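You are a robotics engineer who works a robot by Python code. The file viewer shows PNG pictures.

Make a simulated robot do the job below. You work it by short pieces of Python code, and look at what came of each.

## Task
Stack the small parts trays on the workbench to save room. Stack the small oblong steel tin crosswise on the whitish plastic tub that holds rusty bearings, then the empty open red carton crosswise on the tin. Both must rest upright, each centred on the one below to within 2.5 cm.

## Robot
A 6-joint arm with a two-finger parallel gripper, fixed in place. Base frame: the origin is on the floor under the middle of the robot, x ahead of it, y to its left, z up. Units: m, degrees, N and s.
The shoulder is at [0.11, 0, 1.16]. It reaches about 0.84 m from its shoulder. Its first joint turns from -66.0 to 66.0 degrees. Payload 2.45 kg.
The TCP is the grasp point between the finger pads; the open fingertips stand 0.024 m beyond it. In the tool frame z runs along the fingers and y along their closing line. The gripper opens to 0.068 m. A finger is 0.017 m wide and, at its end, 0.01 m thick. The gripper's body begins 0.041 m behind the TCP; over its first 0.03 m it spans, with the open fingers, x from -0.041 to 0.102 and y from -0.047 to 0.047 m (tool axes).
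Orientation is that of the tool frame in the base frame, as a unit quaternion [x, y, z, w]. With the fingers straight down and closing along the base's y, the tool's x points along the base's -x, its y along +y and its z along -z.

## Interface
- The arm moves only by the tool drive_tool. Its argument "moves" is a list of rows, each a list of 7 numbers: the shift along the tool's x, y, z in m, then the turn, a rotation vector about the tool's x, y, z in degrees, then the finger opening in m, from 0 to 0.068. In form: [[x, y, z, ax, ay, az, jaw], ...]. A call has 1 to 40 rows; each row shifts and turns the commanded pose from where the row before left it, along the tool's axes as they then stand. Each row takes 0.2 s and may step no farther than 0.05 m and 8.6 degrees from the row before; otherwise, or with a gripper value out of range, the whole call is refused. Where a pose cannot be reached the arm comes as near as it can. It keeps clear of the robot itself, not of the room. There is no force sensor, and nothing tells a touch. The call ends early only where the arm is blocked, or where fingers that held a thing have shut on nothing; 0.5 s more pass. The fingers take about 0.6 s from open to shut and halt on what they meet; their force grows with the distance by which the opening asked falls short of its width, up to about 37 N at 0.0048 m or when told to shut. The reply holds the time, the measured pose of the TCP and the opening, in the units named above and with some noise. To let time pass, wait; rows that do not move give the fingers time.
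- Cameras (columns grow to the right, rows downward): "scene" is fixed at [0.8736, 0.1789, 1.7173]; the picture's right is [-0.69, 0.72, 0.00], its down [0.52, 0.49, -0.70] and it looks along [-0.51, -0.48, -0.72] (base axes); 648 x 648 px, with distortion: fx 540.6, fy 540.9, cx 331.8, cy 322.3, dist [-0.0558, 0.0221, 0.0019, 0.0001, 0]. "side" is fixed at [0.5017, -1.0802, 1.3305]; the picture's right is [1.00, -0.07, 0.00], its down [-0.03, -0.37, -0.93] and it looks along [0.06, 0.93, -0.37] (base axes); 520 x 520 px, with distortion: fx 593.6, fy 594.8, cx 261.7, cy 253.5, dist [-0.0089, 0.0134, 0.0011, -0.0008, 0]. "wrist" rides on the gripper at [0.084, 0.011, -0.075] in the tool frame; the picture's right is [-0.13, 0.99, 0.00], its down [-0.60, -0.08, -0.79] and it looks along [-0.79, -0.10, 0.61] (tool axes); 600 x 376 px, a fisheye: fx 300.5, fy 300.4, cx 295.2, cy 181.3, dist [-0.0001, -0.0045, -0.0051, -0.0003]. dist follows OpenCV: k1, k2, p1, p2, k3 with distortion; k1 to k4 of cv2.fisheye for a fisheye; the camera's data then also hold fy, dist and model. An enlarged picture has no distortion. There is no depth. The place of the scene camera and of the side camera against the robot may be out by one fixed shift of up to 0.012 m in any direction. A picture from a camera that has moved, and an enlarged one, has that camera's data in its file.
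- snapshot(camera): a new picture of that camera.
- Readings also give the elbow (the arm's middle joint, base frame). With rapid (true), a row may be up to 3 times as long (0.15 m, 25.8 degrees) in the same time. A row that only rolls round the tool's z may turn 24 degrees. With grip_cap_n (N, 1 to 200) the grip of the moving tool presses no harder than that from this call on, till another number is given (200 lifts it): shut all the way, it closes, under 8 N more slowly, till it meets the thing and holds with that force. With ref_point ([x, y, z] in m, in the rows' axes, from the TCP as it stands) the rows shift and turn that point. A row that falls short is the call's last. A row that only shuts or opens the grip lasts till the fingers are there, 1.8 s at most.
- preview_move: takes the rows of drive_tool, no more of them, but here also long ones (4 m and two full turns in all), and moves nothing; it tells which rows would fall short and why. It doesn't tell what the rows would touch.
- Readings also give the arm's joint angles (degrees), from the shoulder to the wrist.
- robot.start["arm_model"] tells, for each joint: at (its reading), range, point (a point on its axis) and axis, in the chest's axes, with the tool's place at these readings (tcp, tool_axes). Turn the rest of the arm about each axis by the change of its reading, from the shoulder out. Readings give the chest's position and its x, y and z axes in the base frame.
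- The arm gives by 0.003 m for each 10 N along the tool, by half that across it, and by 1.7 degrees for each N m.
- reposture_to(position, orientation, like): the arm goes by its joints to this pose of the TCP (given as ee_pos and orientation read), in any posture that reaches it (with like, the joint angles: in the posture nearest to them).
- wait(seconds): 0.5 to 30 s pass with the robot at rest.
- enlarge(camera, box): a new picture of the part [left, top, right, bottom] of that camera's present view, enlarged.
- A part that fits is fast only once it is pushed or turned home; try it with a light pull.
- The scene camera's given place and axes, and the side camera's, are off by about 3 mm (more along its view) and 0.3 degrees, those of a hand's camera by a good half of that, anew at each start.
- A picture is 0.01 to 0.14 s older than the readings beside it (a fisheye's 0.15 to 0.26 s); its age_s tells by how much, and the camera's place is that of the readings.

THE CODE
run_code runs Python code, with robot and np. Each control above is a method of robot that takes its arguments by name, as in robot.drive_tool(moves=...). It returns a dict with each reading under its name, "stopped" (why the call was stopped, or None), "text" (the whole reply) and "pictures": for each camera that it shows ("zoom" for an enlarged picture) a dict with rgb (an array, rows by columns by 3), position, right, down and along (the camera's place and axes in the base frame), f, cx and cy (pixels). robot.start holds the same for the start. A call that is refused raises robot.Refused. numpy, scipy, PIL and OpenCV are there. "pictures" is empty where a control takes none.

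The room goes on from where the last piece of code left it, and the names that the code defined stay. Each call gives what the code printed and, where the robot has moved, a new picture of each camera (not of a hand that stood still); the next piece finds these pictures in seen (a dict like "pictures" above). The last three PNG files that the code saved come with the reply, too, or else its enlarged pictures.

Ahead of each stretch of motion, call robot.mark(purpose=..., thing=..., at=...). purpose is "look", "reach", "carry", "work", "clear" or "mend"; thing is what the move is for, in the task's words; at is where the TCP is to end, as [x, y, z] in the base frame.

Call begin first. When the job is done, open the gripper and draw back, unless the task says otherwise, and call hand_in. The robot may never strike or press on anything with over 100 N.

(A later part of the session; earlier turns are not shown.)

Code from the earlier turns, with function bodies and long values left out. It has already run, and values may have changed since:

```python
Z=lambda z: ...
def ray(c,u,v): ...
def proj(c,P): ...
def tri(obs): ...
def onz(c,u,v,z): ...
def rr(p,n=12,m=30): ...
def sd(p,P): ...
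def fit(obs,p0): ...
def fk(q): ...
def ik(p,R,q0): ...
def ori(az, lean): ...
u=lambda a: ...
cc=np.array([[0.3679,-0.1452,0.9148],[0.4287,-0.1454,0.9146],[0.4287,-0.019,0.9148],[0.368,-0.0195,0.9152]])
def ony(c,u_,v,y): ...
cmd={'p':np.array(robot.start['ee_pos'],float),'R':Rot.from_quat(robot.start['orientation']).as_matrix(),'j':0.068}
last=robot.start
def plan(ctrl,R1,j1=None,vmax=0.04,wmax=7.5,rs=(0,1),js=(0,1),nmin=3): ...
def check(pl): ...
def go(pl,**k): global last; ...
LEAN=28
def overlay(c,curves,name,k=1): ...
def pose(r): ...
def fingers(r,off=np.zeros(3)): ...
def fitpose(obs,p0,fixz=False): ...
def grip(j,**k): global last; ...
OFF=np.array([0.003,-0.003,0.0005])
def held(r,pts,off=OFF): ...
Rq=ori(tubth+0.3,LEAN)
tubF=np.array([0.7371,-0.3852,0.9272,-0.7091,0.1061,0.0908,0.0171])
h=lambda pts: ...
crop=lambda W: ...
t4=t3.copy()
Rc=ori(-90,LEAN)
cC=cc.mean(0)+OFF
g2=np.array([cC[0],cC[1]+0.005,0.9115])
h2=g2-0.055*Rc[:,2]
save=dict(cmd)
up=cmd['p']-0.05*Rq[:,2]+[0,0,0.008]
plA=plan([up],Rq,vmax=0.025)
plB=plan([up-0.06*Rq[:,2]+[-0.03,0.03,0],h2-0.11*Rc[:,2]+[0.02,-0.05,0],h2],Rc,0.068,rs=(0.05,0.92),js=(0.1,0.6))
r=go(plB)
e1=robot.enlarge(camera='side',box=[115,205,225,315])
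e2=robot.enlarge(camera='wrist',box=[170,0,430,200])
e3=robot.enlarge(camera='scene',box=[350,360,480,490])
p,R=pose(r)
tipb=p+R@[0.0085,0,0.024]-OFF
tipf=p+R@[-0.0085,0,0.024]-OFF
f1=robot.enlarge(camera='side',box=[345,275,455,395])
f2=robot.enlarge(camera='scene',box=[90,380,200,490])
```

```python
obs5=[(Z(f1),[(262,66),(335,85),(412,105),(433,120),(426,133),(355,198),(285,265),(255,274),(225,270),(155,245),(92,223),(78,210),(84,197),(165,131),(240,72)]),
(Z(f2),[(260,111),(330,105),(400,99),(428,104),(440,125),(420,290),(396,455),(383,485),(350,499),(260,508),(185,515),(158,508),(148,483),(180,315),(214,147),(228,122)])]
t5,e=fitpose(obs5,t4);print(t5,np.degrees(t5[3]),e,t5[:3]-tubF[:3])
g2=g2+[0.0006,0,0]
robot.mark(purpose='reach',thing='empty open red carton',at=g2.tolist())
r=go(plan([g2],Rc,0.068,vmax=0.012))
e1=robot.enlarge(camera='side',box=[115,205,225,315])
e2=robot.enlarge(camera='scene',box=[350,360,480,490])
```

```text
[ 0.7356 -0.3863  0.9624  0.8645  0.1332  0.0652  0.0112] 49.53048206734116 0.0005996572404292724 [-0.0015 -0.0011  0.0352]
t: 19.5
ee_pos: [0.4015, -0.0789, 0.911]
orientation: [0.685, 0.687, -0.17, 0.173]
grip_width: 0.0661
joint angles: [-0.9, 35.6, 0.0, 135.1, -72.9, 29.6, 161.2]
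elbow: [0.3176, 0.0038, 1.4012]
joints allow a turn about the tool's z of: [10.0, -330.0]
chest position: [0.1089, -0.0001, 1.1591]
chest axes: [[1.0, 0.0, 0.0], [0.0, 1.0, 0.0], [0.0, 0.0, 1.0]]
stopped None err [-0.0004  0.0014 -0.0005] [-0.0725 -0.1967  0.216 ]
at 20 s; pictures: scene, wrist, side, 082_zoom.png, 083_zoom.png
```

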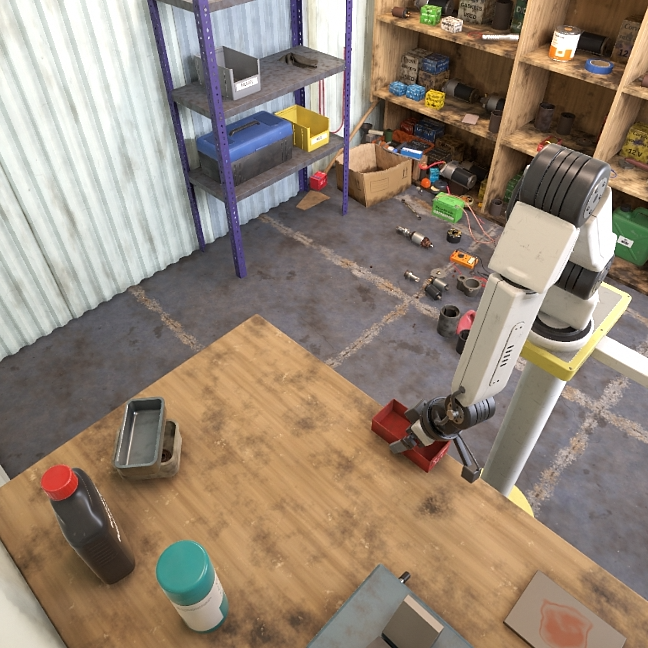

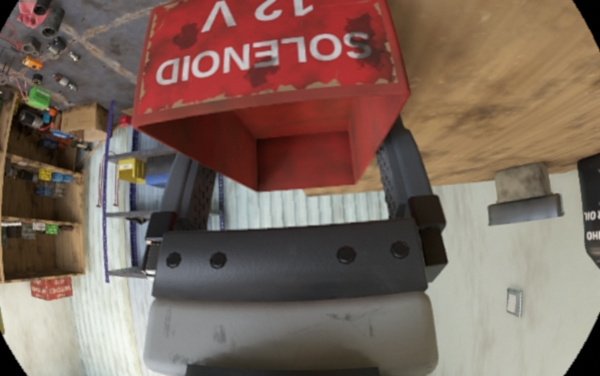

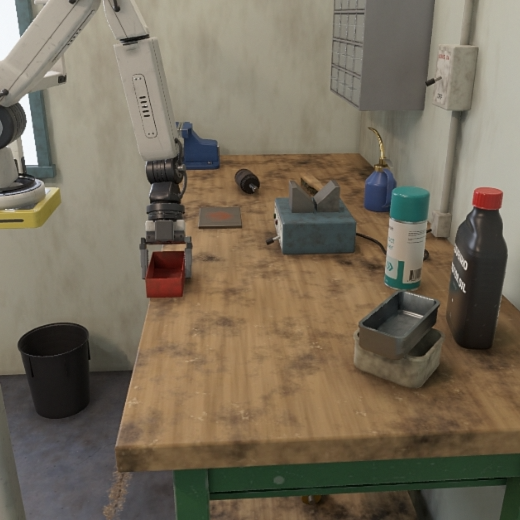

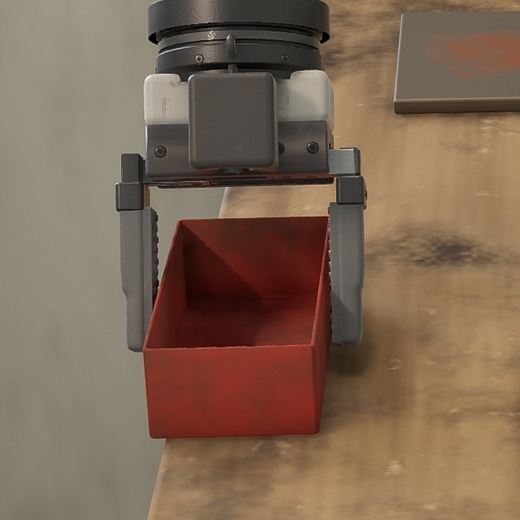

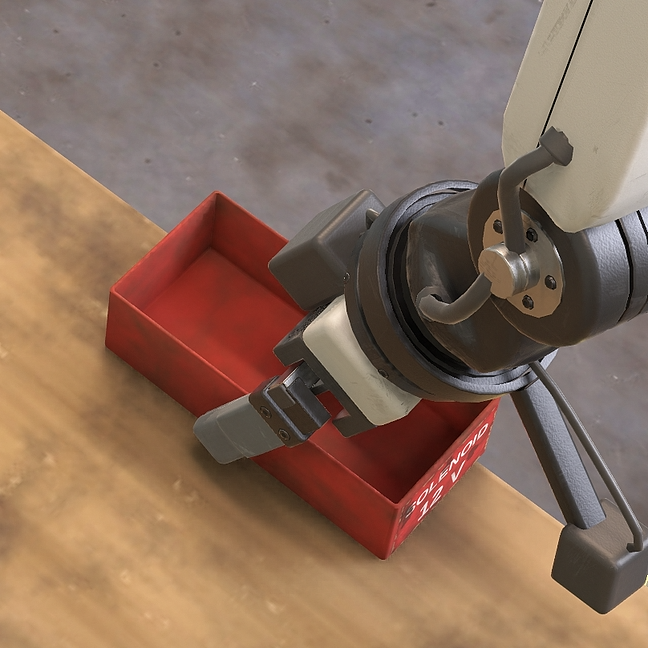

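```python
r=grip(0.0,grip_cap_n=8);rg2=r
e1=robot.enlarge(camera='side',box=[115,205,225,315])
e2=robot.enlarge(camera='scene',box=[350,360,480,490])
overlay(Z(e1),[(cc,'lime')],'o1.png');overlay(Z(e2),[(cc,'lime')]+fingers(r,OFF),'o3.png')
```

```text
t: 20.3
ee_pos: [0.4016, -0.0789, 0.911]
orientation: [0.685, 0.687, -0.17, 0.172]
grip_width: 0.0612
joint angles: [-0.9, 35.6, 0.0, 135.1, -72.9, 29.6, 161.3]
elbow: [0.3176, 0.0038, 1.4012]
joints allow a turn about the tool's z of: [10.0, -330.0]
chest position: [0.1089, -0.0001, 1.1591]
chest axes: [[1.0, 0.0, 0.0], [0.0, 1.0, 0.0], [0.0, 0.0, 1.0]]
at 20 s; pictures: scene, wrist, side, o1.png, o3.png
```

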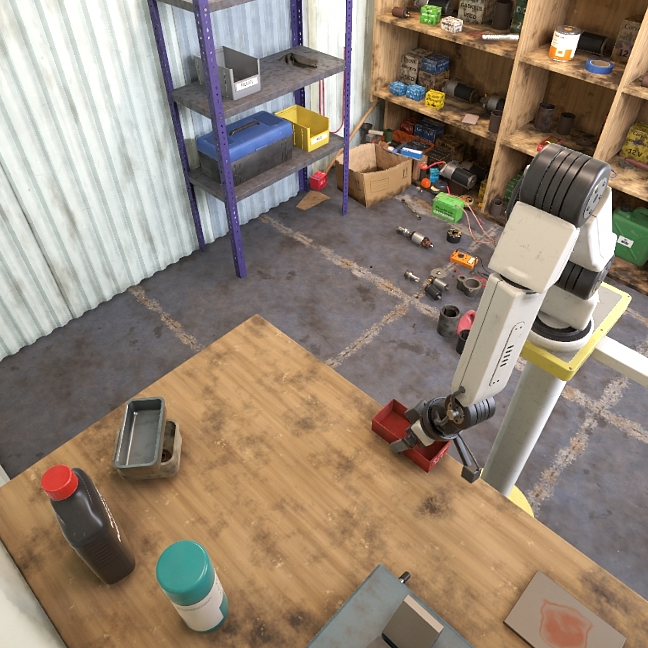

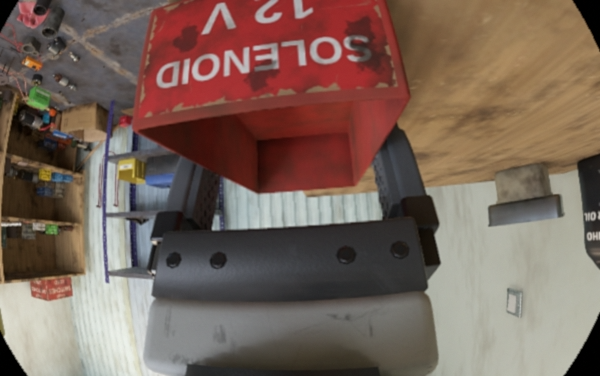

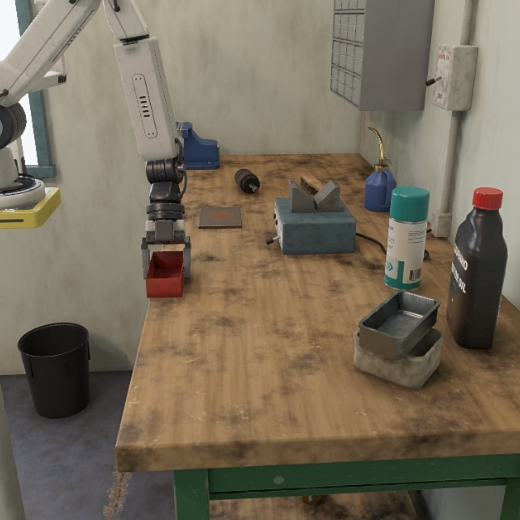

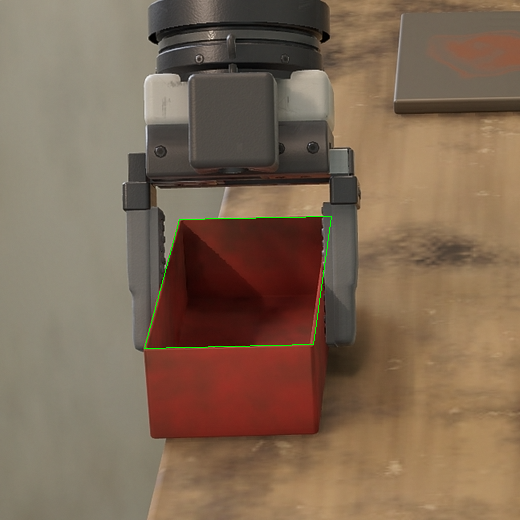

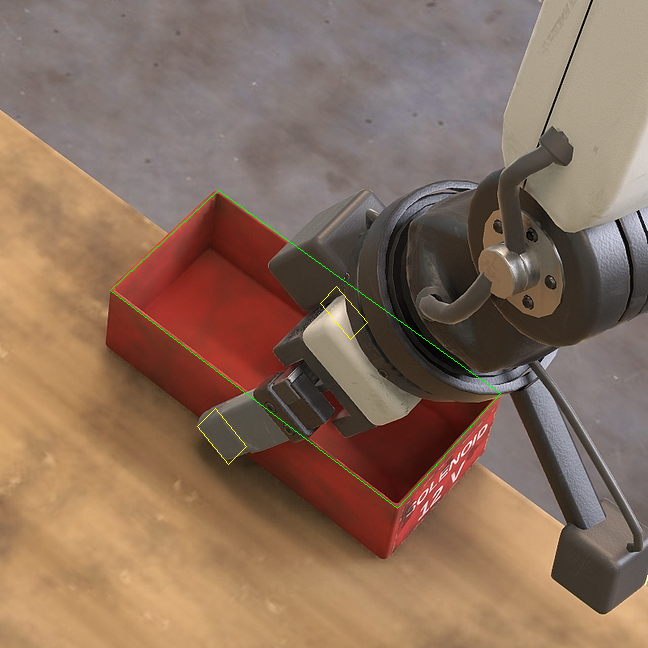

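```python
pg2,Rg2=pose(rg2)
car_tool=(cc+OFF-pg2)@Rg2
Rq2=ori(np.degrees(t5[3])-90+0.2,LEAN)
pc=t5[:3]+[0.005,-0.002,0]-Rq2@car_tool.mean(0);pc[2]=pg2[2]+0.0838;print(pc)
hov=pc+[0,0,0.013]
pl=plan([cmd['p']+[0,0,0.12],cmd['p']+[0.02,-0.02,0.17],hov+[-0.06,0.05,0.055],hov+[-0.012,0.01,0.045],hov],Rq2,vmax=0.036,rs=(0.1,0.85))
q=last['joint angles']
for p,R in zip(pl['P'],pl['Rs']):
    q,e=ik(p,R,q);print(p,np.round(q,1),round(e,4))
pv=robot.preview_move(moves=pl['rows'])['text'];print(pv)
assert 'every row is in reach' in pv
robot.mark(purpose='carry',thing='empty open red carton',at=pc.tolist())
r=go(pl)
f1=robot.enlarge(camera='side',box=[330,250,470,395])
f2=robot.enlarge(camera='scene',box=[75,365,205,495])
```

```text
[ 0.7359 -0.384   0.9948]
[ 0.4019 -0.0803  0.9162] [ -0.5  34.4   0.  135.4 -71.   29.8 159. ] 0.0
[ 0.4022 -0.0805  0.9298] [ -0.5  31.5   0.  136.  -67.5  30.5 154.9] 0.0
[ 0.4037 -0.082   0.9511] [ -0.2  27.1   0.  136.6 -62.1  32.1 148.2] 0.0
[ 0.4091 -0.0871  0.9779] [  0.8  21.9   0.  136.7 -57.   34.  139.3] 0.0
[ 0.4224 -0.0995  1.0044] [  3.2  17.6   0.  135.3 -53.9  35.1 128.5] 0.0
[ 0.4431 -0.1187  1.0245] [  6.6  16.    0.  132.  -51.7  35.1 117.7] 0.0
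[ 0.4669 -0.1407  1.0375] [ 10.1  16.6   0.  127.6 -49.9  34.1 107.7] 0.0
[ 0.4919 -0.1638  1.046 ] [ 13.4  18.6   0.  122.5 -47.7  32.7  98. ] 0.0
[ 0.5175 -0.1872  1.0515] [ 16.4  21.3   0.  117.  -44.8  31.3  88.1] 0.0
[ 0.5432 -0.2108  1.0548] [ 19.   24.6   0.  110.9 -40.9  30.1  77.7] 0.0
[ 0.5691 -0.2344  1.0565] [ 21.4  28.4   0.  104.4 -36.   29.3  66.7] 0.0
[ 0.595  -0.2581  1.0568] [ 23.5  32.7   0.   97.3 -30.2  29.1  55.3] 0.0
[ 0.6209 -0.2816  1.0557] [ 25.4  37.4   0.   89.4 -23.9  29.7  43.7] 0.0
[ 0.6469 -0.3051  1.0532] [ 27.1  42.6   0.   80.6 -17.4  31.3  32.3] 0.0
[ 0.6725 -0.3281  1.0491] [ 28.5  48.6   0.   70.6 -11.5  34.   21.7] 0.0
[ 0.696  -0.3492  1.0429] [29.5 55.3  0.  59.5 -8.2 37.9 16. ] 0.0
[ 0.7156 -0.3665  1.0342] [30.  62.3  0.  47.8 -7.1 42.5 14.4] 0.0
[ 0.7289 -0.3781  1.0227] [30.3 68.8  0.  37.4 -6.5 46.3 13.3] 0.0
[ 0.7347 -0.3829  1.0119] [30.4 72.9  0.  31.6 -6.2 48.1 12.9] 0.0
[ 0.7359 -0.384   1.0078] [30.4 74.   0.  30.1 -6.2 48.4 12.8] 0.0
every row is in reach
t: 24.8
ee_pos: [0.7364, -0.384, 1.0068]
orientation: [0.333, 0.911, -0.083, 0.226]
grip_width: 0.0609
joint angles: [30.4, 74.1, 0.0, 29.9, -6.1, 48.5, 12.7]
elbow: [0.3788, -0.1571, 1.219]
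joints allow a turn about the tool's z of: [160.0, -180.0]
chest position: [0.1089, -0.0001, 1.1591]
chest axes: [[1.0, 0.0, 0.0], [0.0, 1.0, 0.0], [0.0, 0.0, 1.0]]
stopped None err [ 0.0005 -0.     -0.001 ] [0.0463 0.1178 0.1014]
at 25 s; pictures: scene, wrist, side, 091_zoom.png, 092_zoom.png
```

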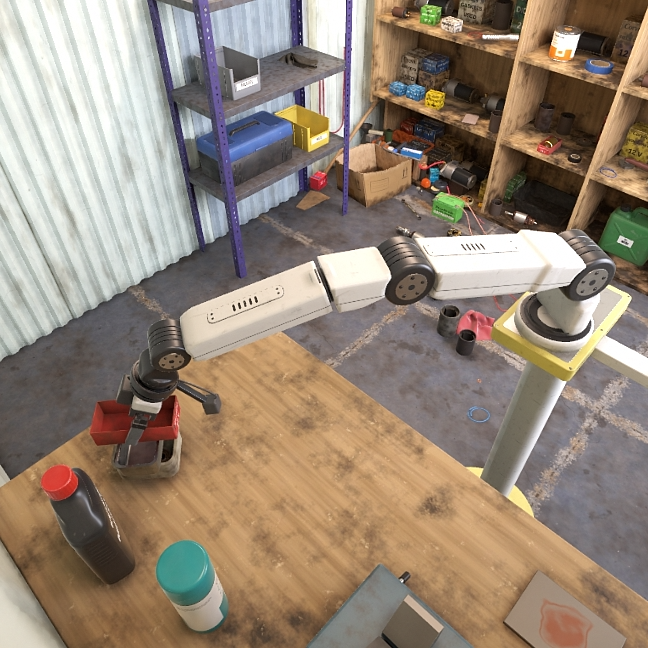

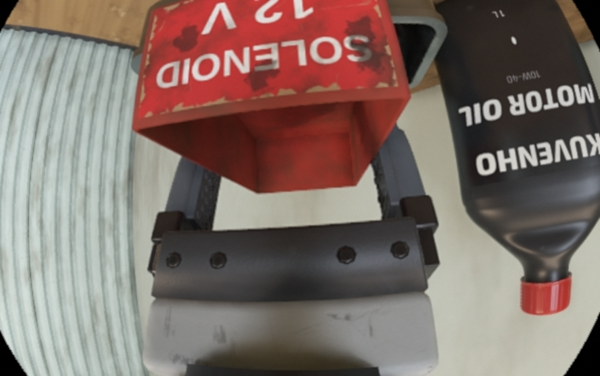

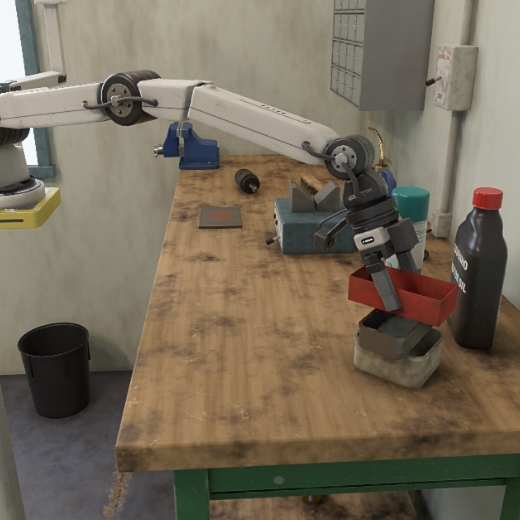

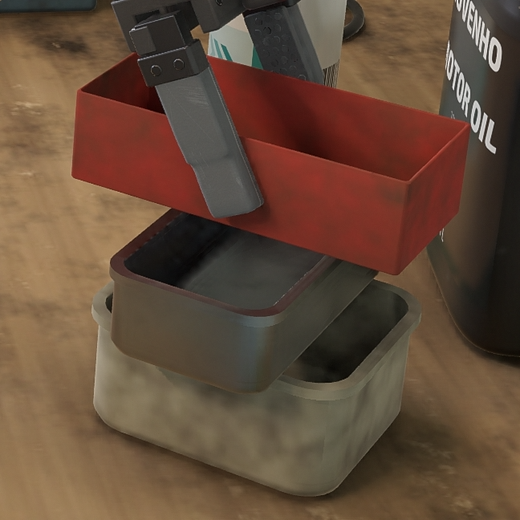

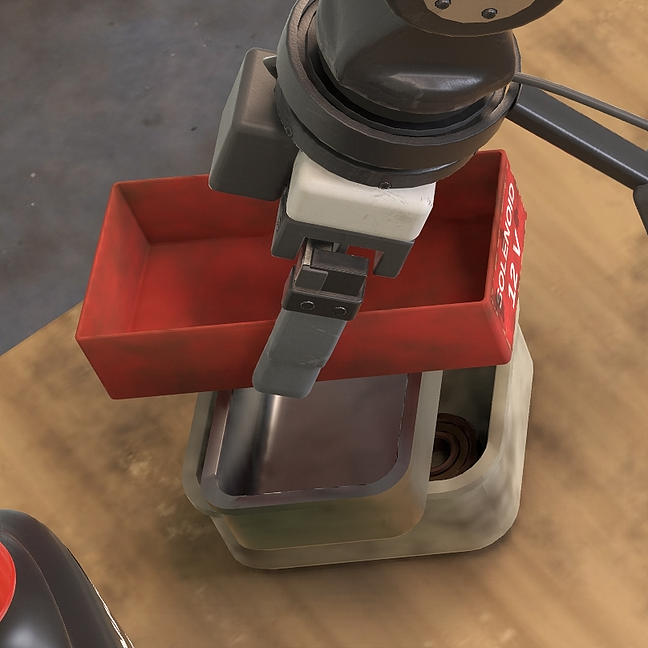

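```python
Q=[tri([(Z(f1),*a),(Z(f2),*b)]) for a,b in[((78,90),(504,150)),((409,183),(114,182)),((467,124),(76,338))]]
print(Q);A_,B_,C_=[q[0] for q in Q]
cen=(A_+C_)/2;print(cen,cen-t5[:3],np.degrees(np.arctan2(*(B_-A_)[[1,0]])))
overlay(Z(f2),[(rr(t5),'red'),(rr(tubF),'lime')],'o3.png')
```

```text
[(array([ 0.6677, -0.3671,  1.0106]), [0.0004, 0.0004]), (array([ 0.7636, -0.4499,  1.0099]), [0.0004, 0.0004]), (array([ 0.802 , -0.4041,  1.0095]), [0.0002, 0.0002])]
[ 0.7348 -0.3856  1.0101] [-0.0007  0.0007  0.0477] -40.830805440565534
at 25 s; pictures: o3.png
```

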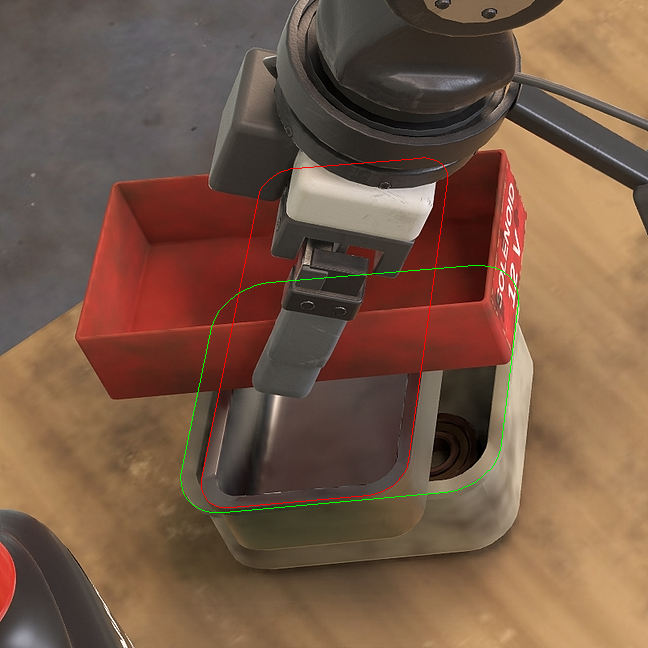

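```python
tg=cmd['p']+[0.0007,-0.0005,-0.0122]
robot.mark(purpose='carry',thing='empty open red carton',at=tg.tolist())
r=go(plan([tg],Rq2,vmax=0.0045))
f1=robot.enlarge(camera='side',box=[330,250,470,395])
f2=robot.enlarge(camera='scene',box=[75,365,205,495])
```

```text
t: 25.9
ee_pos: [0.7374, -0.3846, 0.9965]
orientation: [0.333, 0.911, -0.083, 0.226]
grip_width: 0.0609
joint angles: [30.5, 76.1, 0.0, 28.1, -6.1, 48.3, 12.7]
elbow: [0.3818, -0.1595, 1.2097]
joints allow a turn about the tool's z of: [160.0, -180.0]
chest position: [0.1089, -0.0001, 1.1591]
chest axes: [[1.0, 0.0, 0.0], [0.0, 1.0, 0.0], [0.0, 0.0, 1.0]]
stopped None err [ 0.0008 -0.0001  0.0009] [0.0463 0.1178 0.1014]
at 26 s; pictures: scene, wrist, side, 095_zoom.png, 096_zoom.png
```

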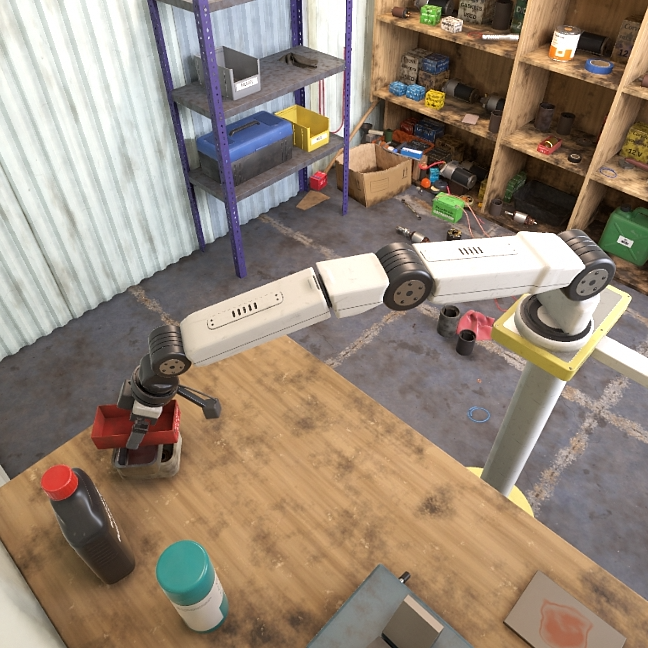

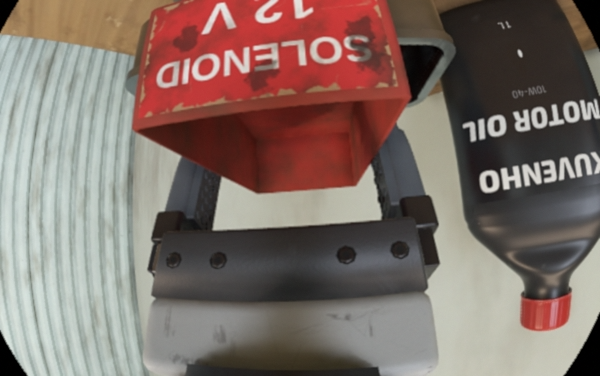

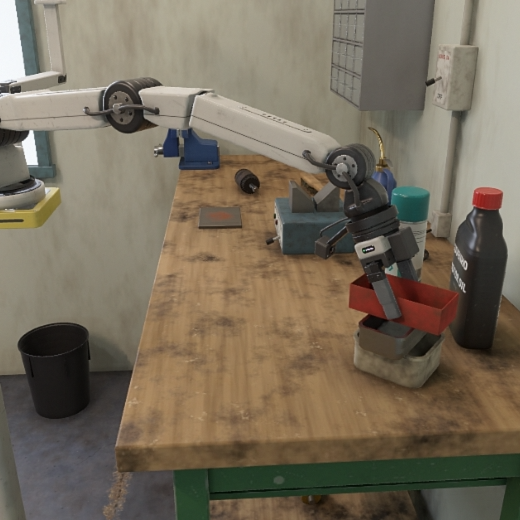

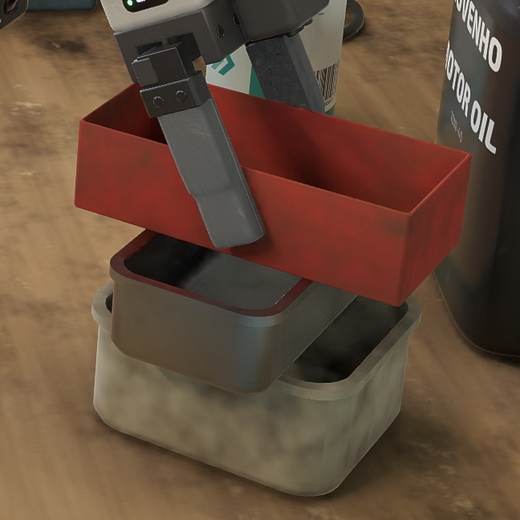

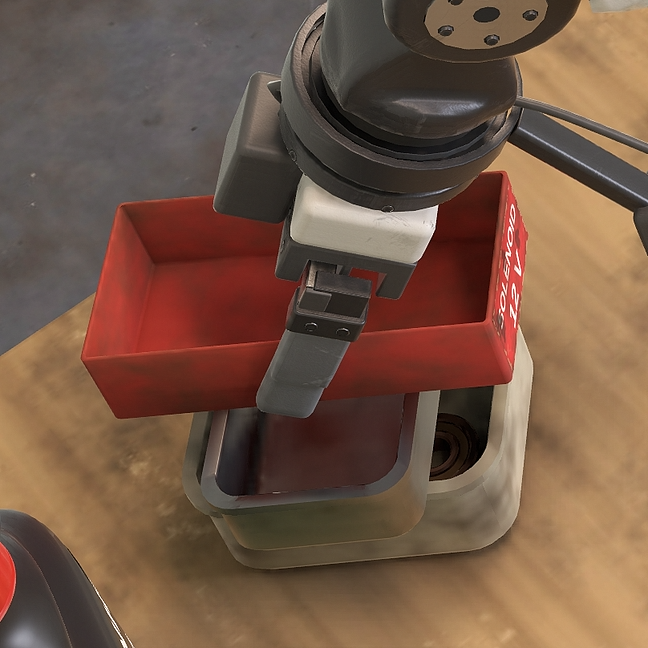

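```python
end=cmd['p']-0.13*Rq2[:,2]-0.06*u(-40.3)
robot.mark(purpose='clear',thing='empty open red carton',at=end.tolist())
r=grip(0.068)
f2=robot.enlarge(camera='wrist',box=[130,60,460,260])
```

```text
t: 26.5
ee_pos: [0.7373, -0.3847, 0.9965]
orientation: [0.333, 0.911, -0.083, 0.226]
grip_width: 0.0682
joint angles: [30.5, 76.1, 0.0, 28.0, -6.1, 48.3, 12.7]
elbow: [0.3818, -0.1595, 1.2097]
joints allow a turn about the tool's z of: [160.0, -180.0]
chest position: [0.1089, -0.0001, 1.1591]
chest axes: [[1.0, 0.0, 0.0], [0.0, 1.0, 0.0], [0.0, 0.0, 1.0]]
at 27 s; pictures: scene, wrist, side, 099_zoom.png
```

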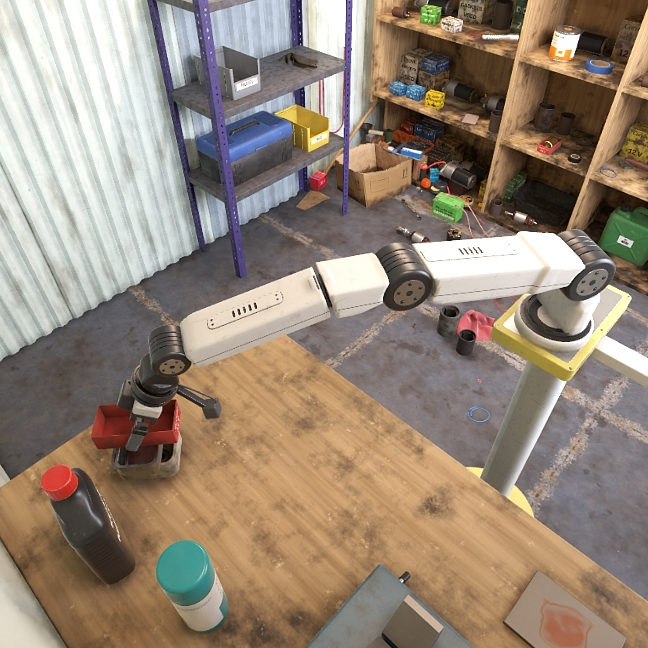

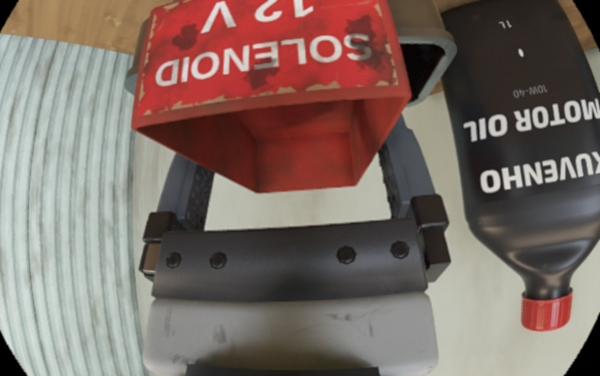

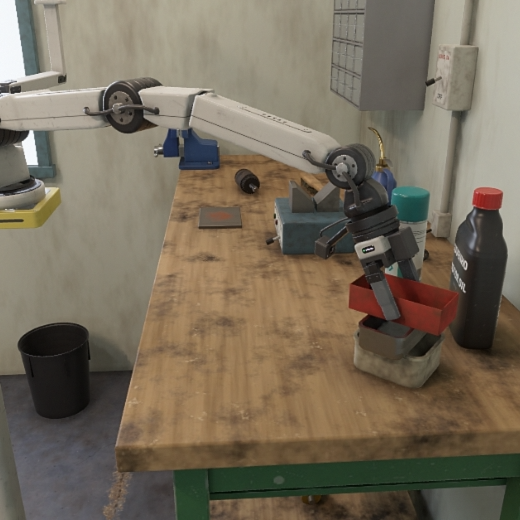

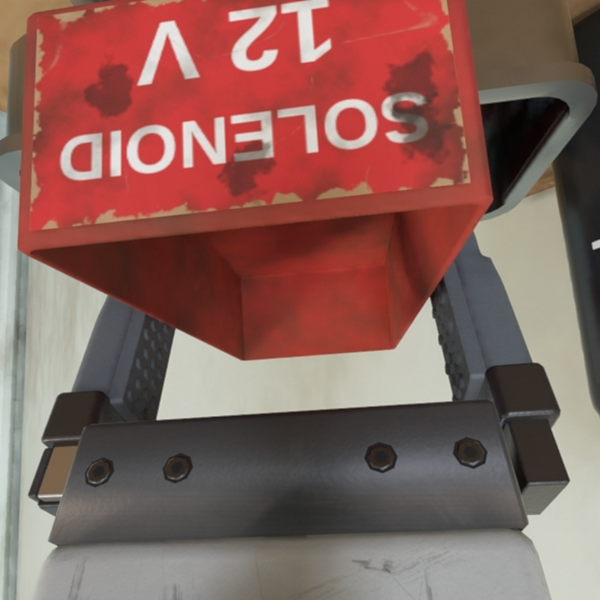

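```python
robot.mark(purpose='clear',thing='empty open red carton',at=end.tolist())
r=go(plan([cmd['p']-0.09*Rq2[:,2],end],Rq2,vmax=0.024))
f1=robot.enlarge(camera='side',box=[335,260,470,395])
f2=robot.enlarge(camera='scene',box=[80,375,200,495])
```

```text
t: 28.9
ee_pos: [0.6447, -0.3061, 1.11]
orientation: [0.333, 0.911, -0.083, 0.228]
grip_width: 0.0682
joint angles: [28.2, 37.3, 0.0, 79.4, -9.5, 36.1, 18.4]
elbow: [0.3002, -0.1049, 1.3936]
joints allow a turn about the tool's z of: [150.0, -190.0]
chest position: [0.1089, -0.0001, 1.1591]
chest axes: [[1.0, 0.0, 0.0], [0.0, 1.0, 0.0], [0.0, 0.0, 1.0]]
stopped None err [ 0.0004  0.0001 -0.0004] [-0.0303 -0.091   0.1204]
at 29 s; pictures: scene, wrist, side, 102_zoom.png, 103_zoom.png
```

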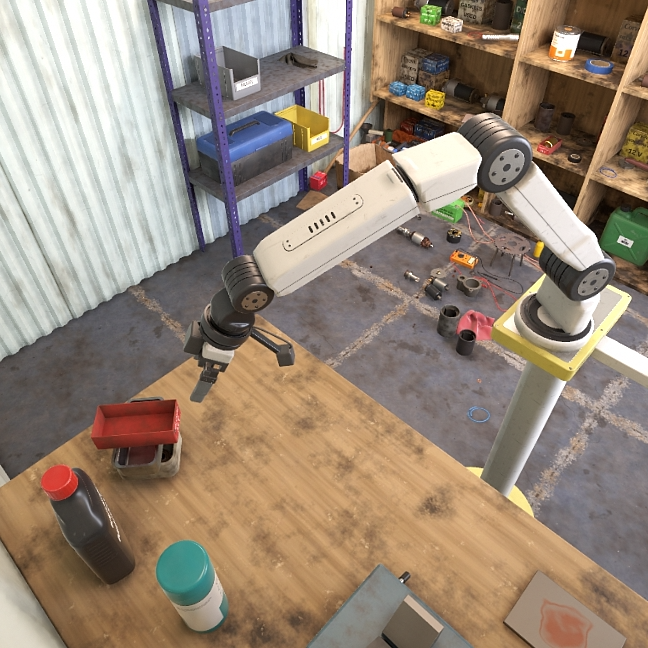

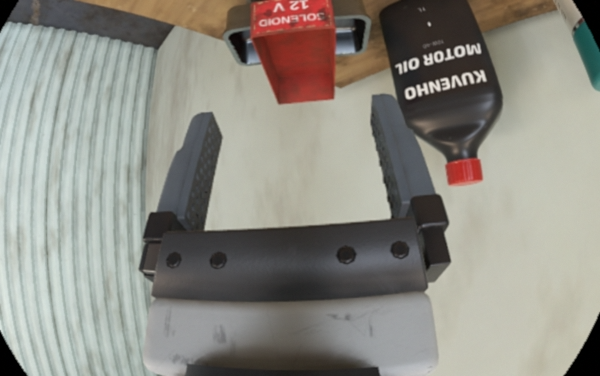

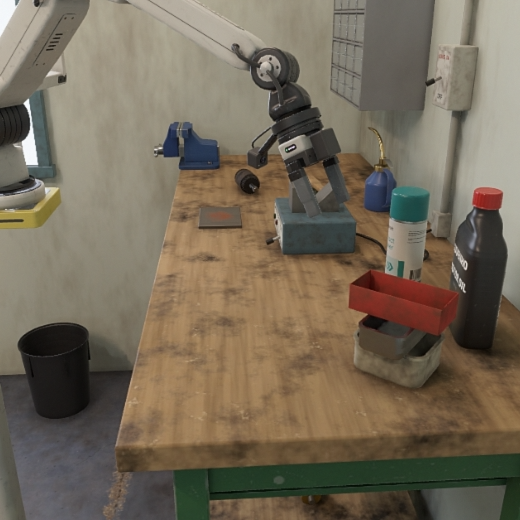

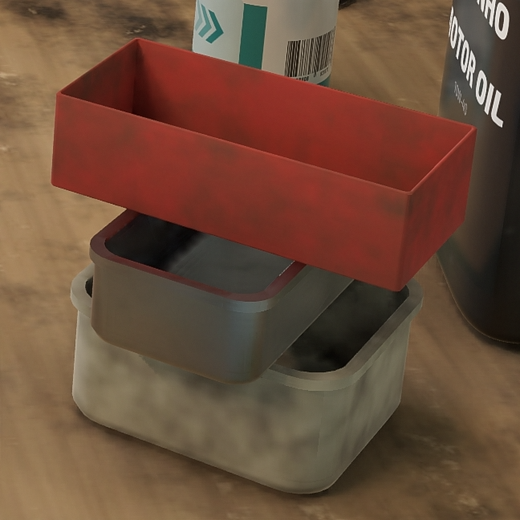

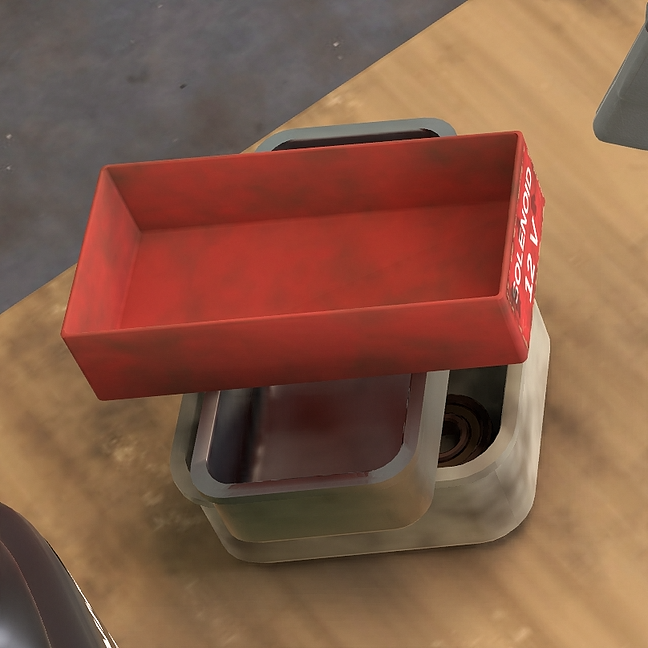

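```python
Q=np.array([tri([(Z(f1),*a),(Z(f2),*b)])[0] for a,b in[((58,92),(521,131)),((409,193),(104,165)),((475,127),(62,336)),((138,38),(503,299))]])
print(Q);cen=Q.mean(0);ang=np.degrees(np.arctan2(*(Q[1]+Q[2]-Q[0]-Q[3])[[1,0]]))
print('carton-tin',cen-t5[:3],np.degrees(t5[3])-ang,'tin-tub',t5[:3]-tubF[:3],np.degrees(t5[3]-tubF[3]))
overlay(Z(f2),[(rr(t5),'yellow'),(rr(tubF),'lime')],'o3.png');overlay(Z(f1),[(rr(t5),'yellow'),(rr(tubF),'lime')],'o1.png')
```

```text
[[ 0.6687 -0.3687  0.9988]
 [ 0.7643 -0.4512  0.9984]
 [ 0.8038 -0.405   0.9981]
 [ 0.7081 -0.3222  0.9981]]
carton-tin [ 0.0006 -0.0005  0.036 ] 90.36666092380406 tin-tub [-0.0015 -0.0011  0.0352] 90.15891932006784
at 29 s; pictures: o3.png, o1.png
```

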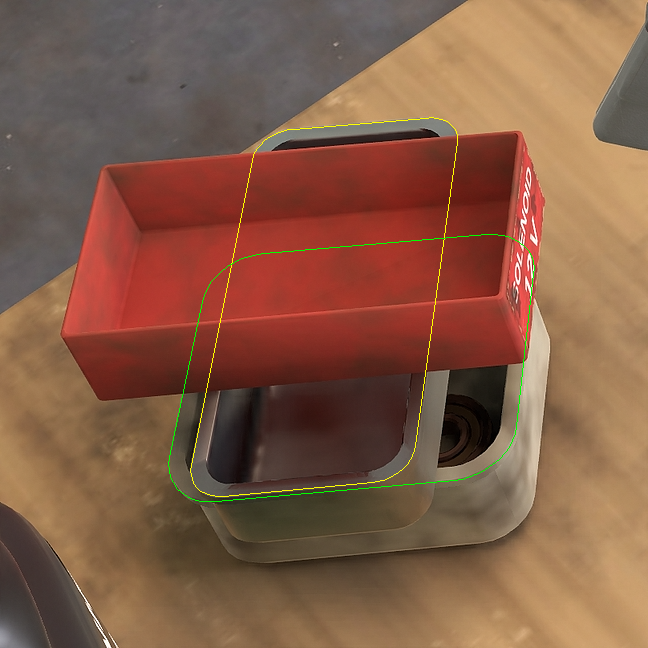

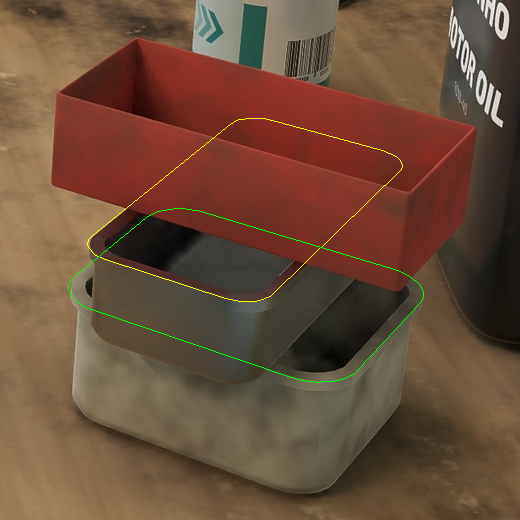

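Request:
hand_in()

```text
Handed in.
```

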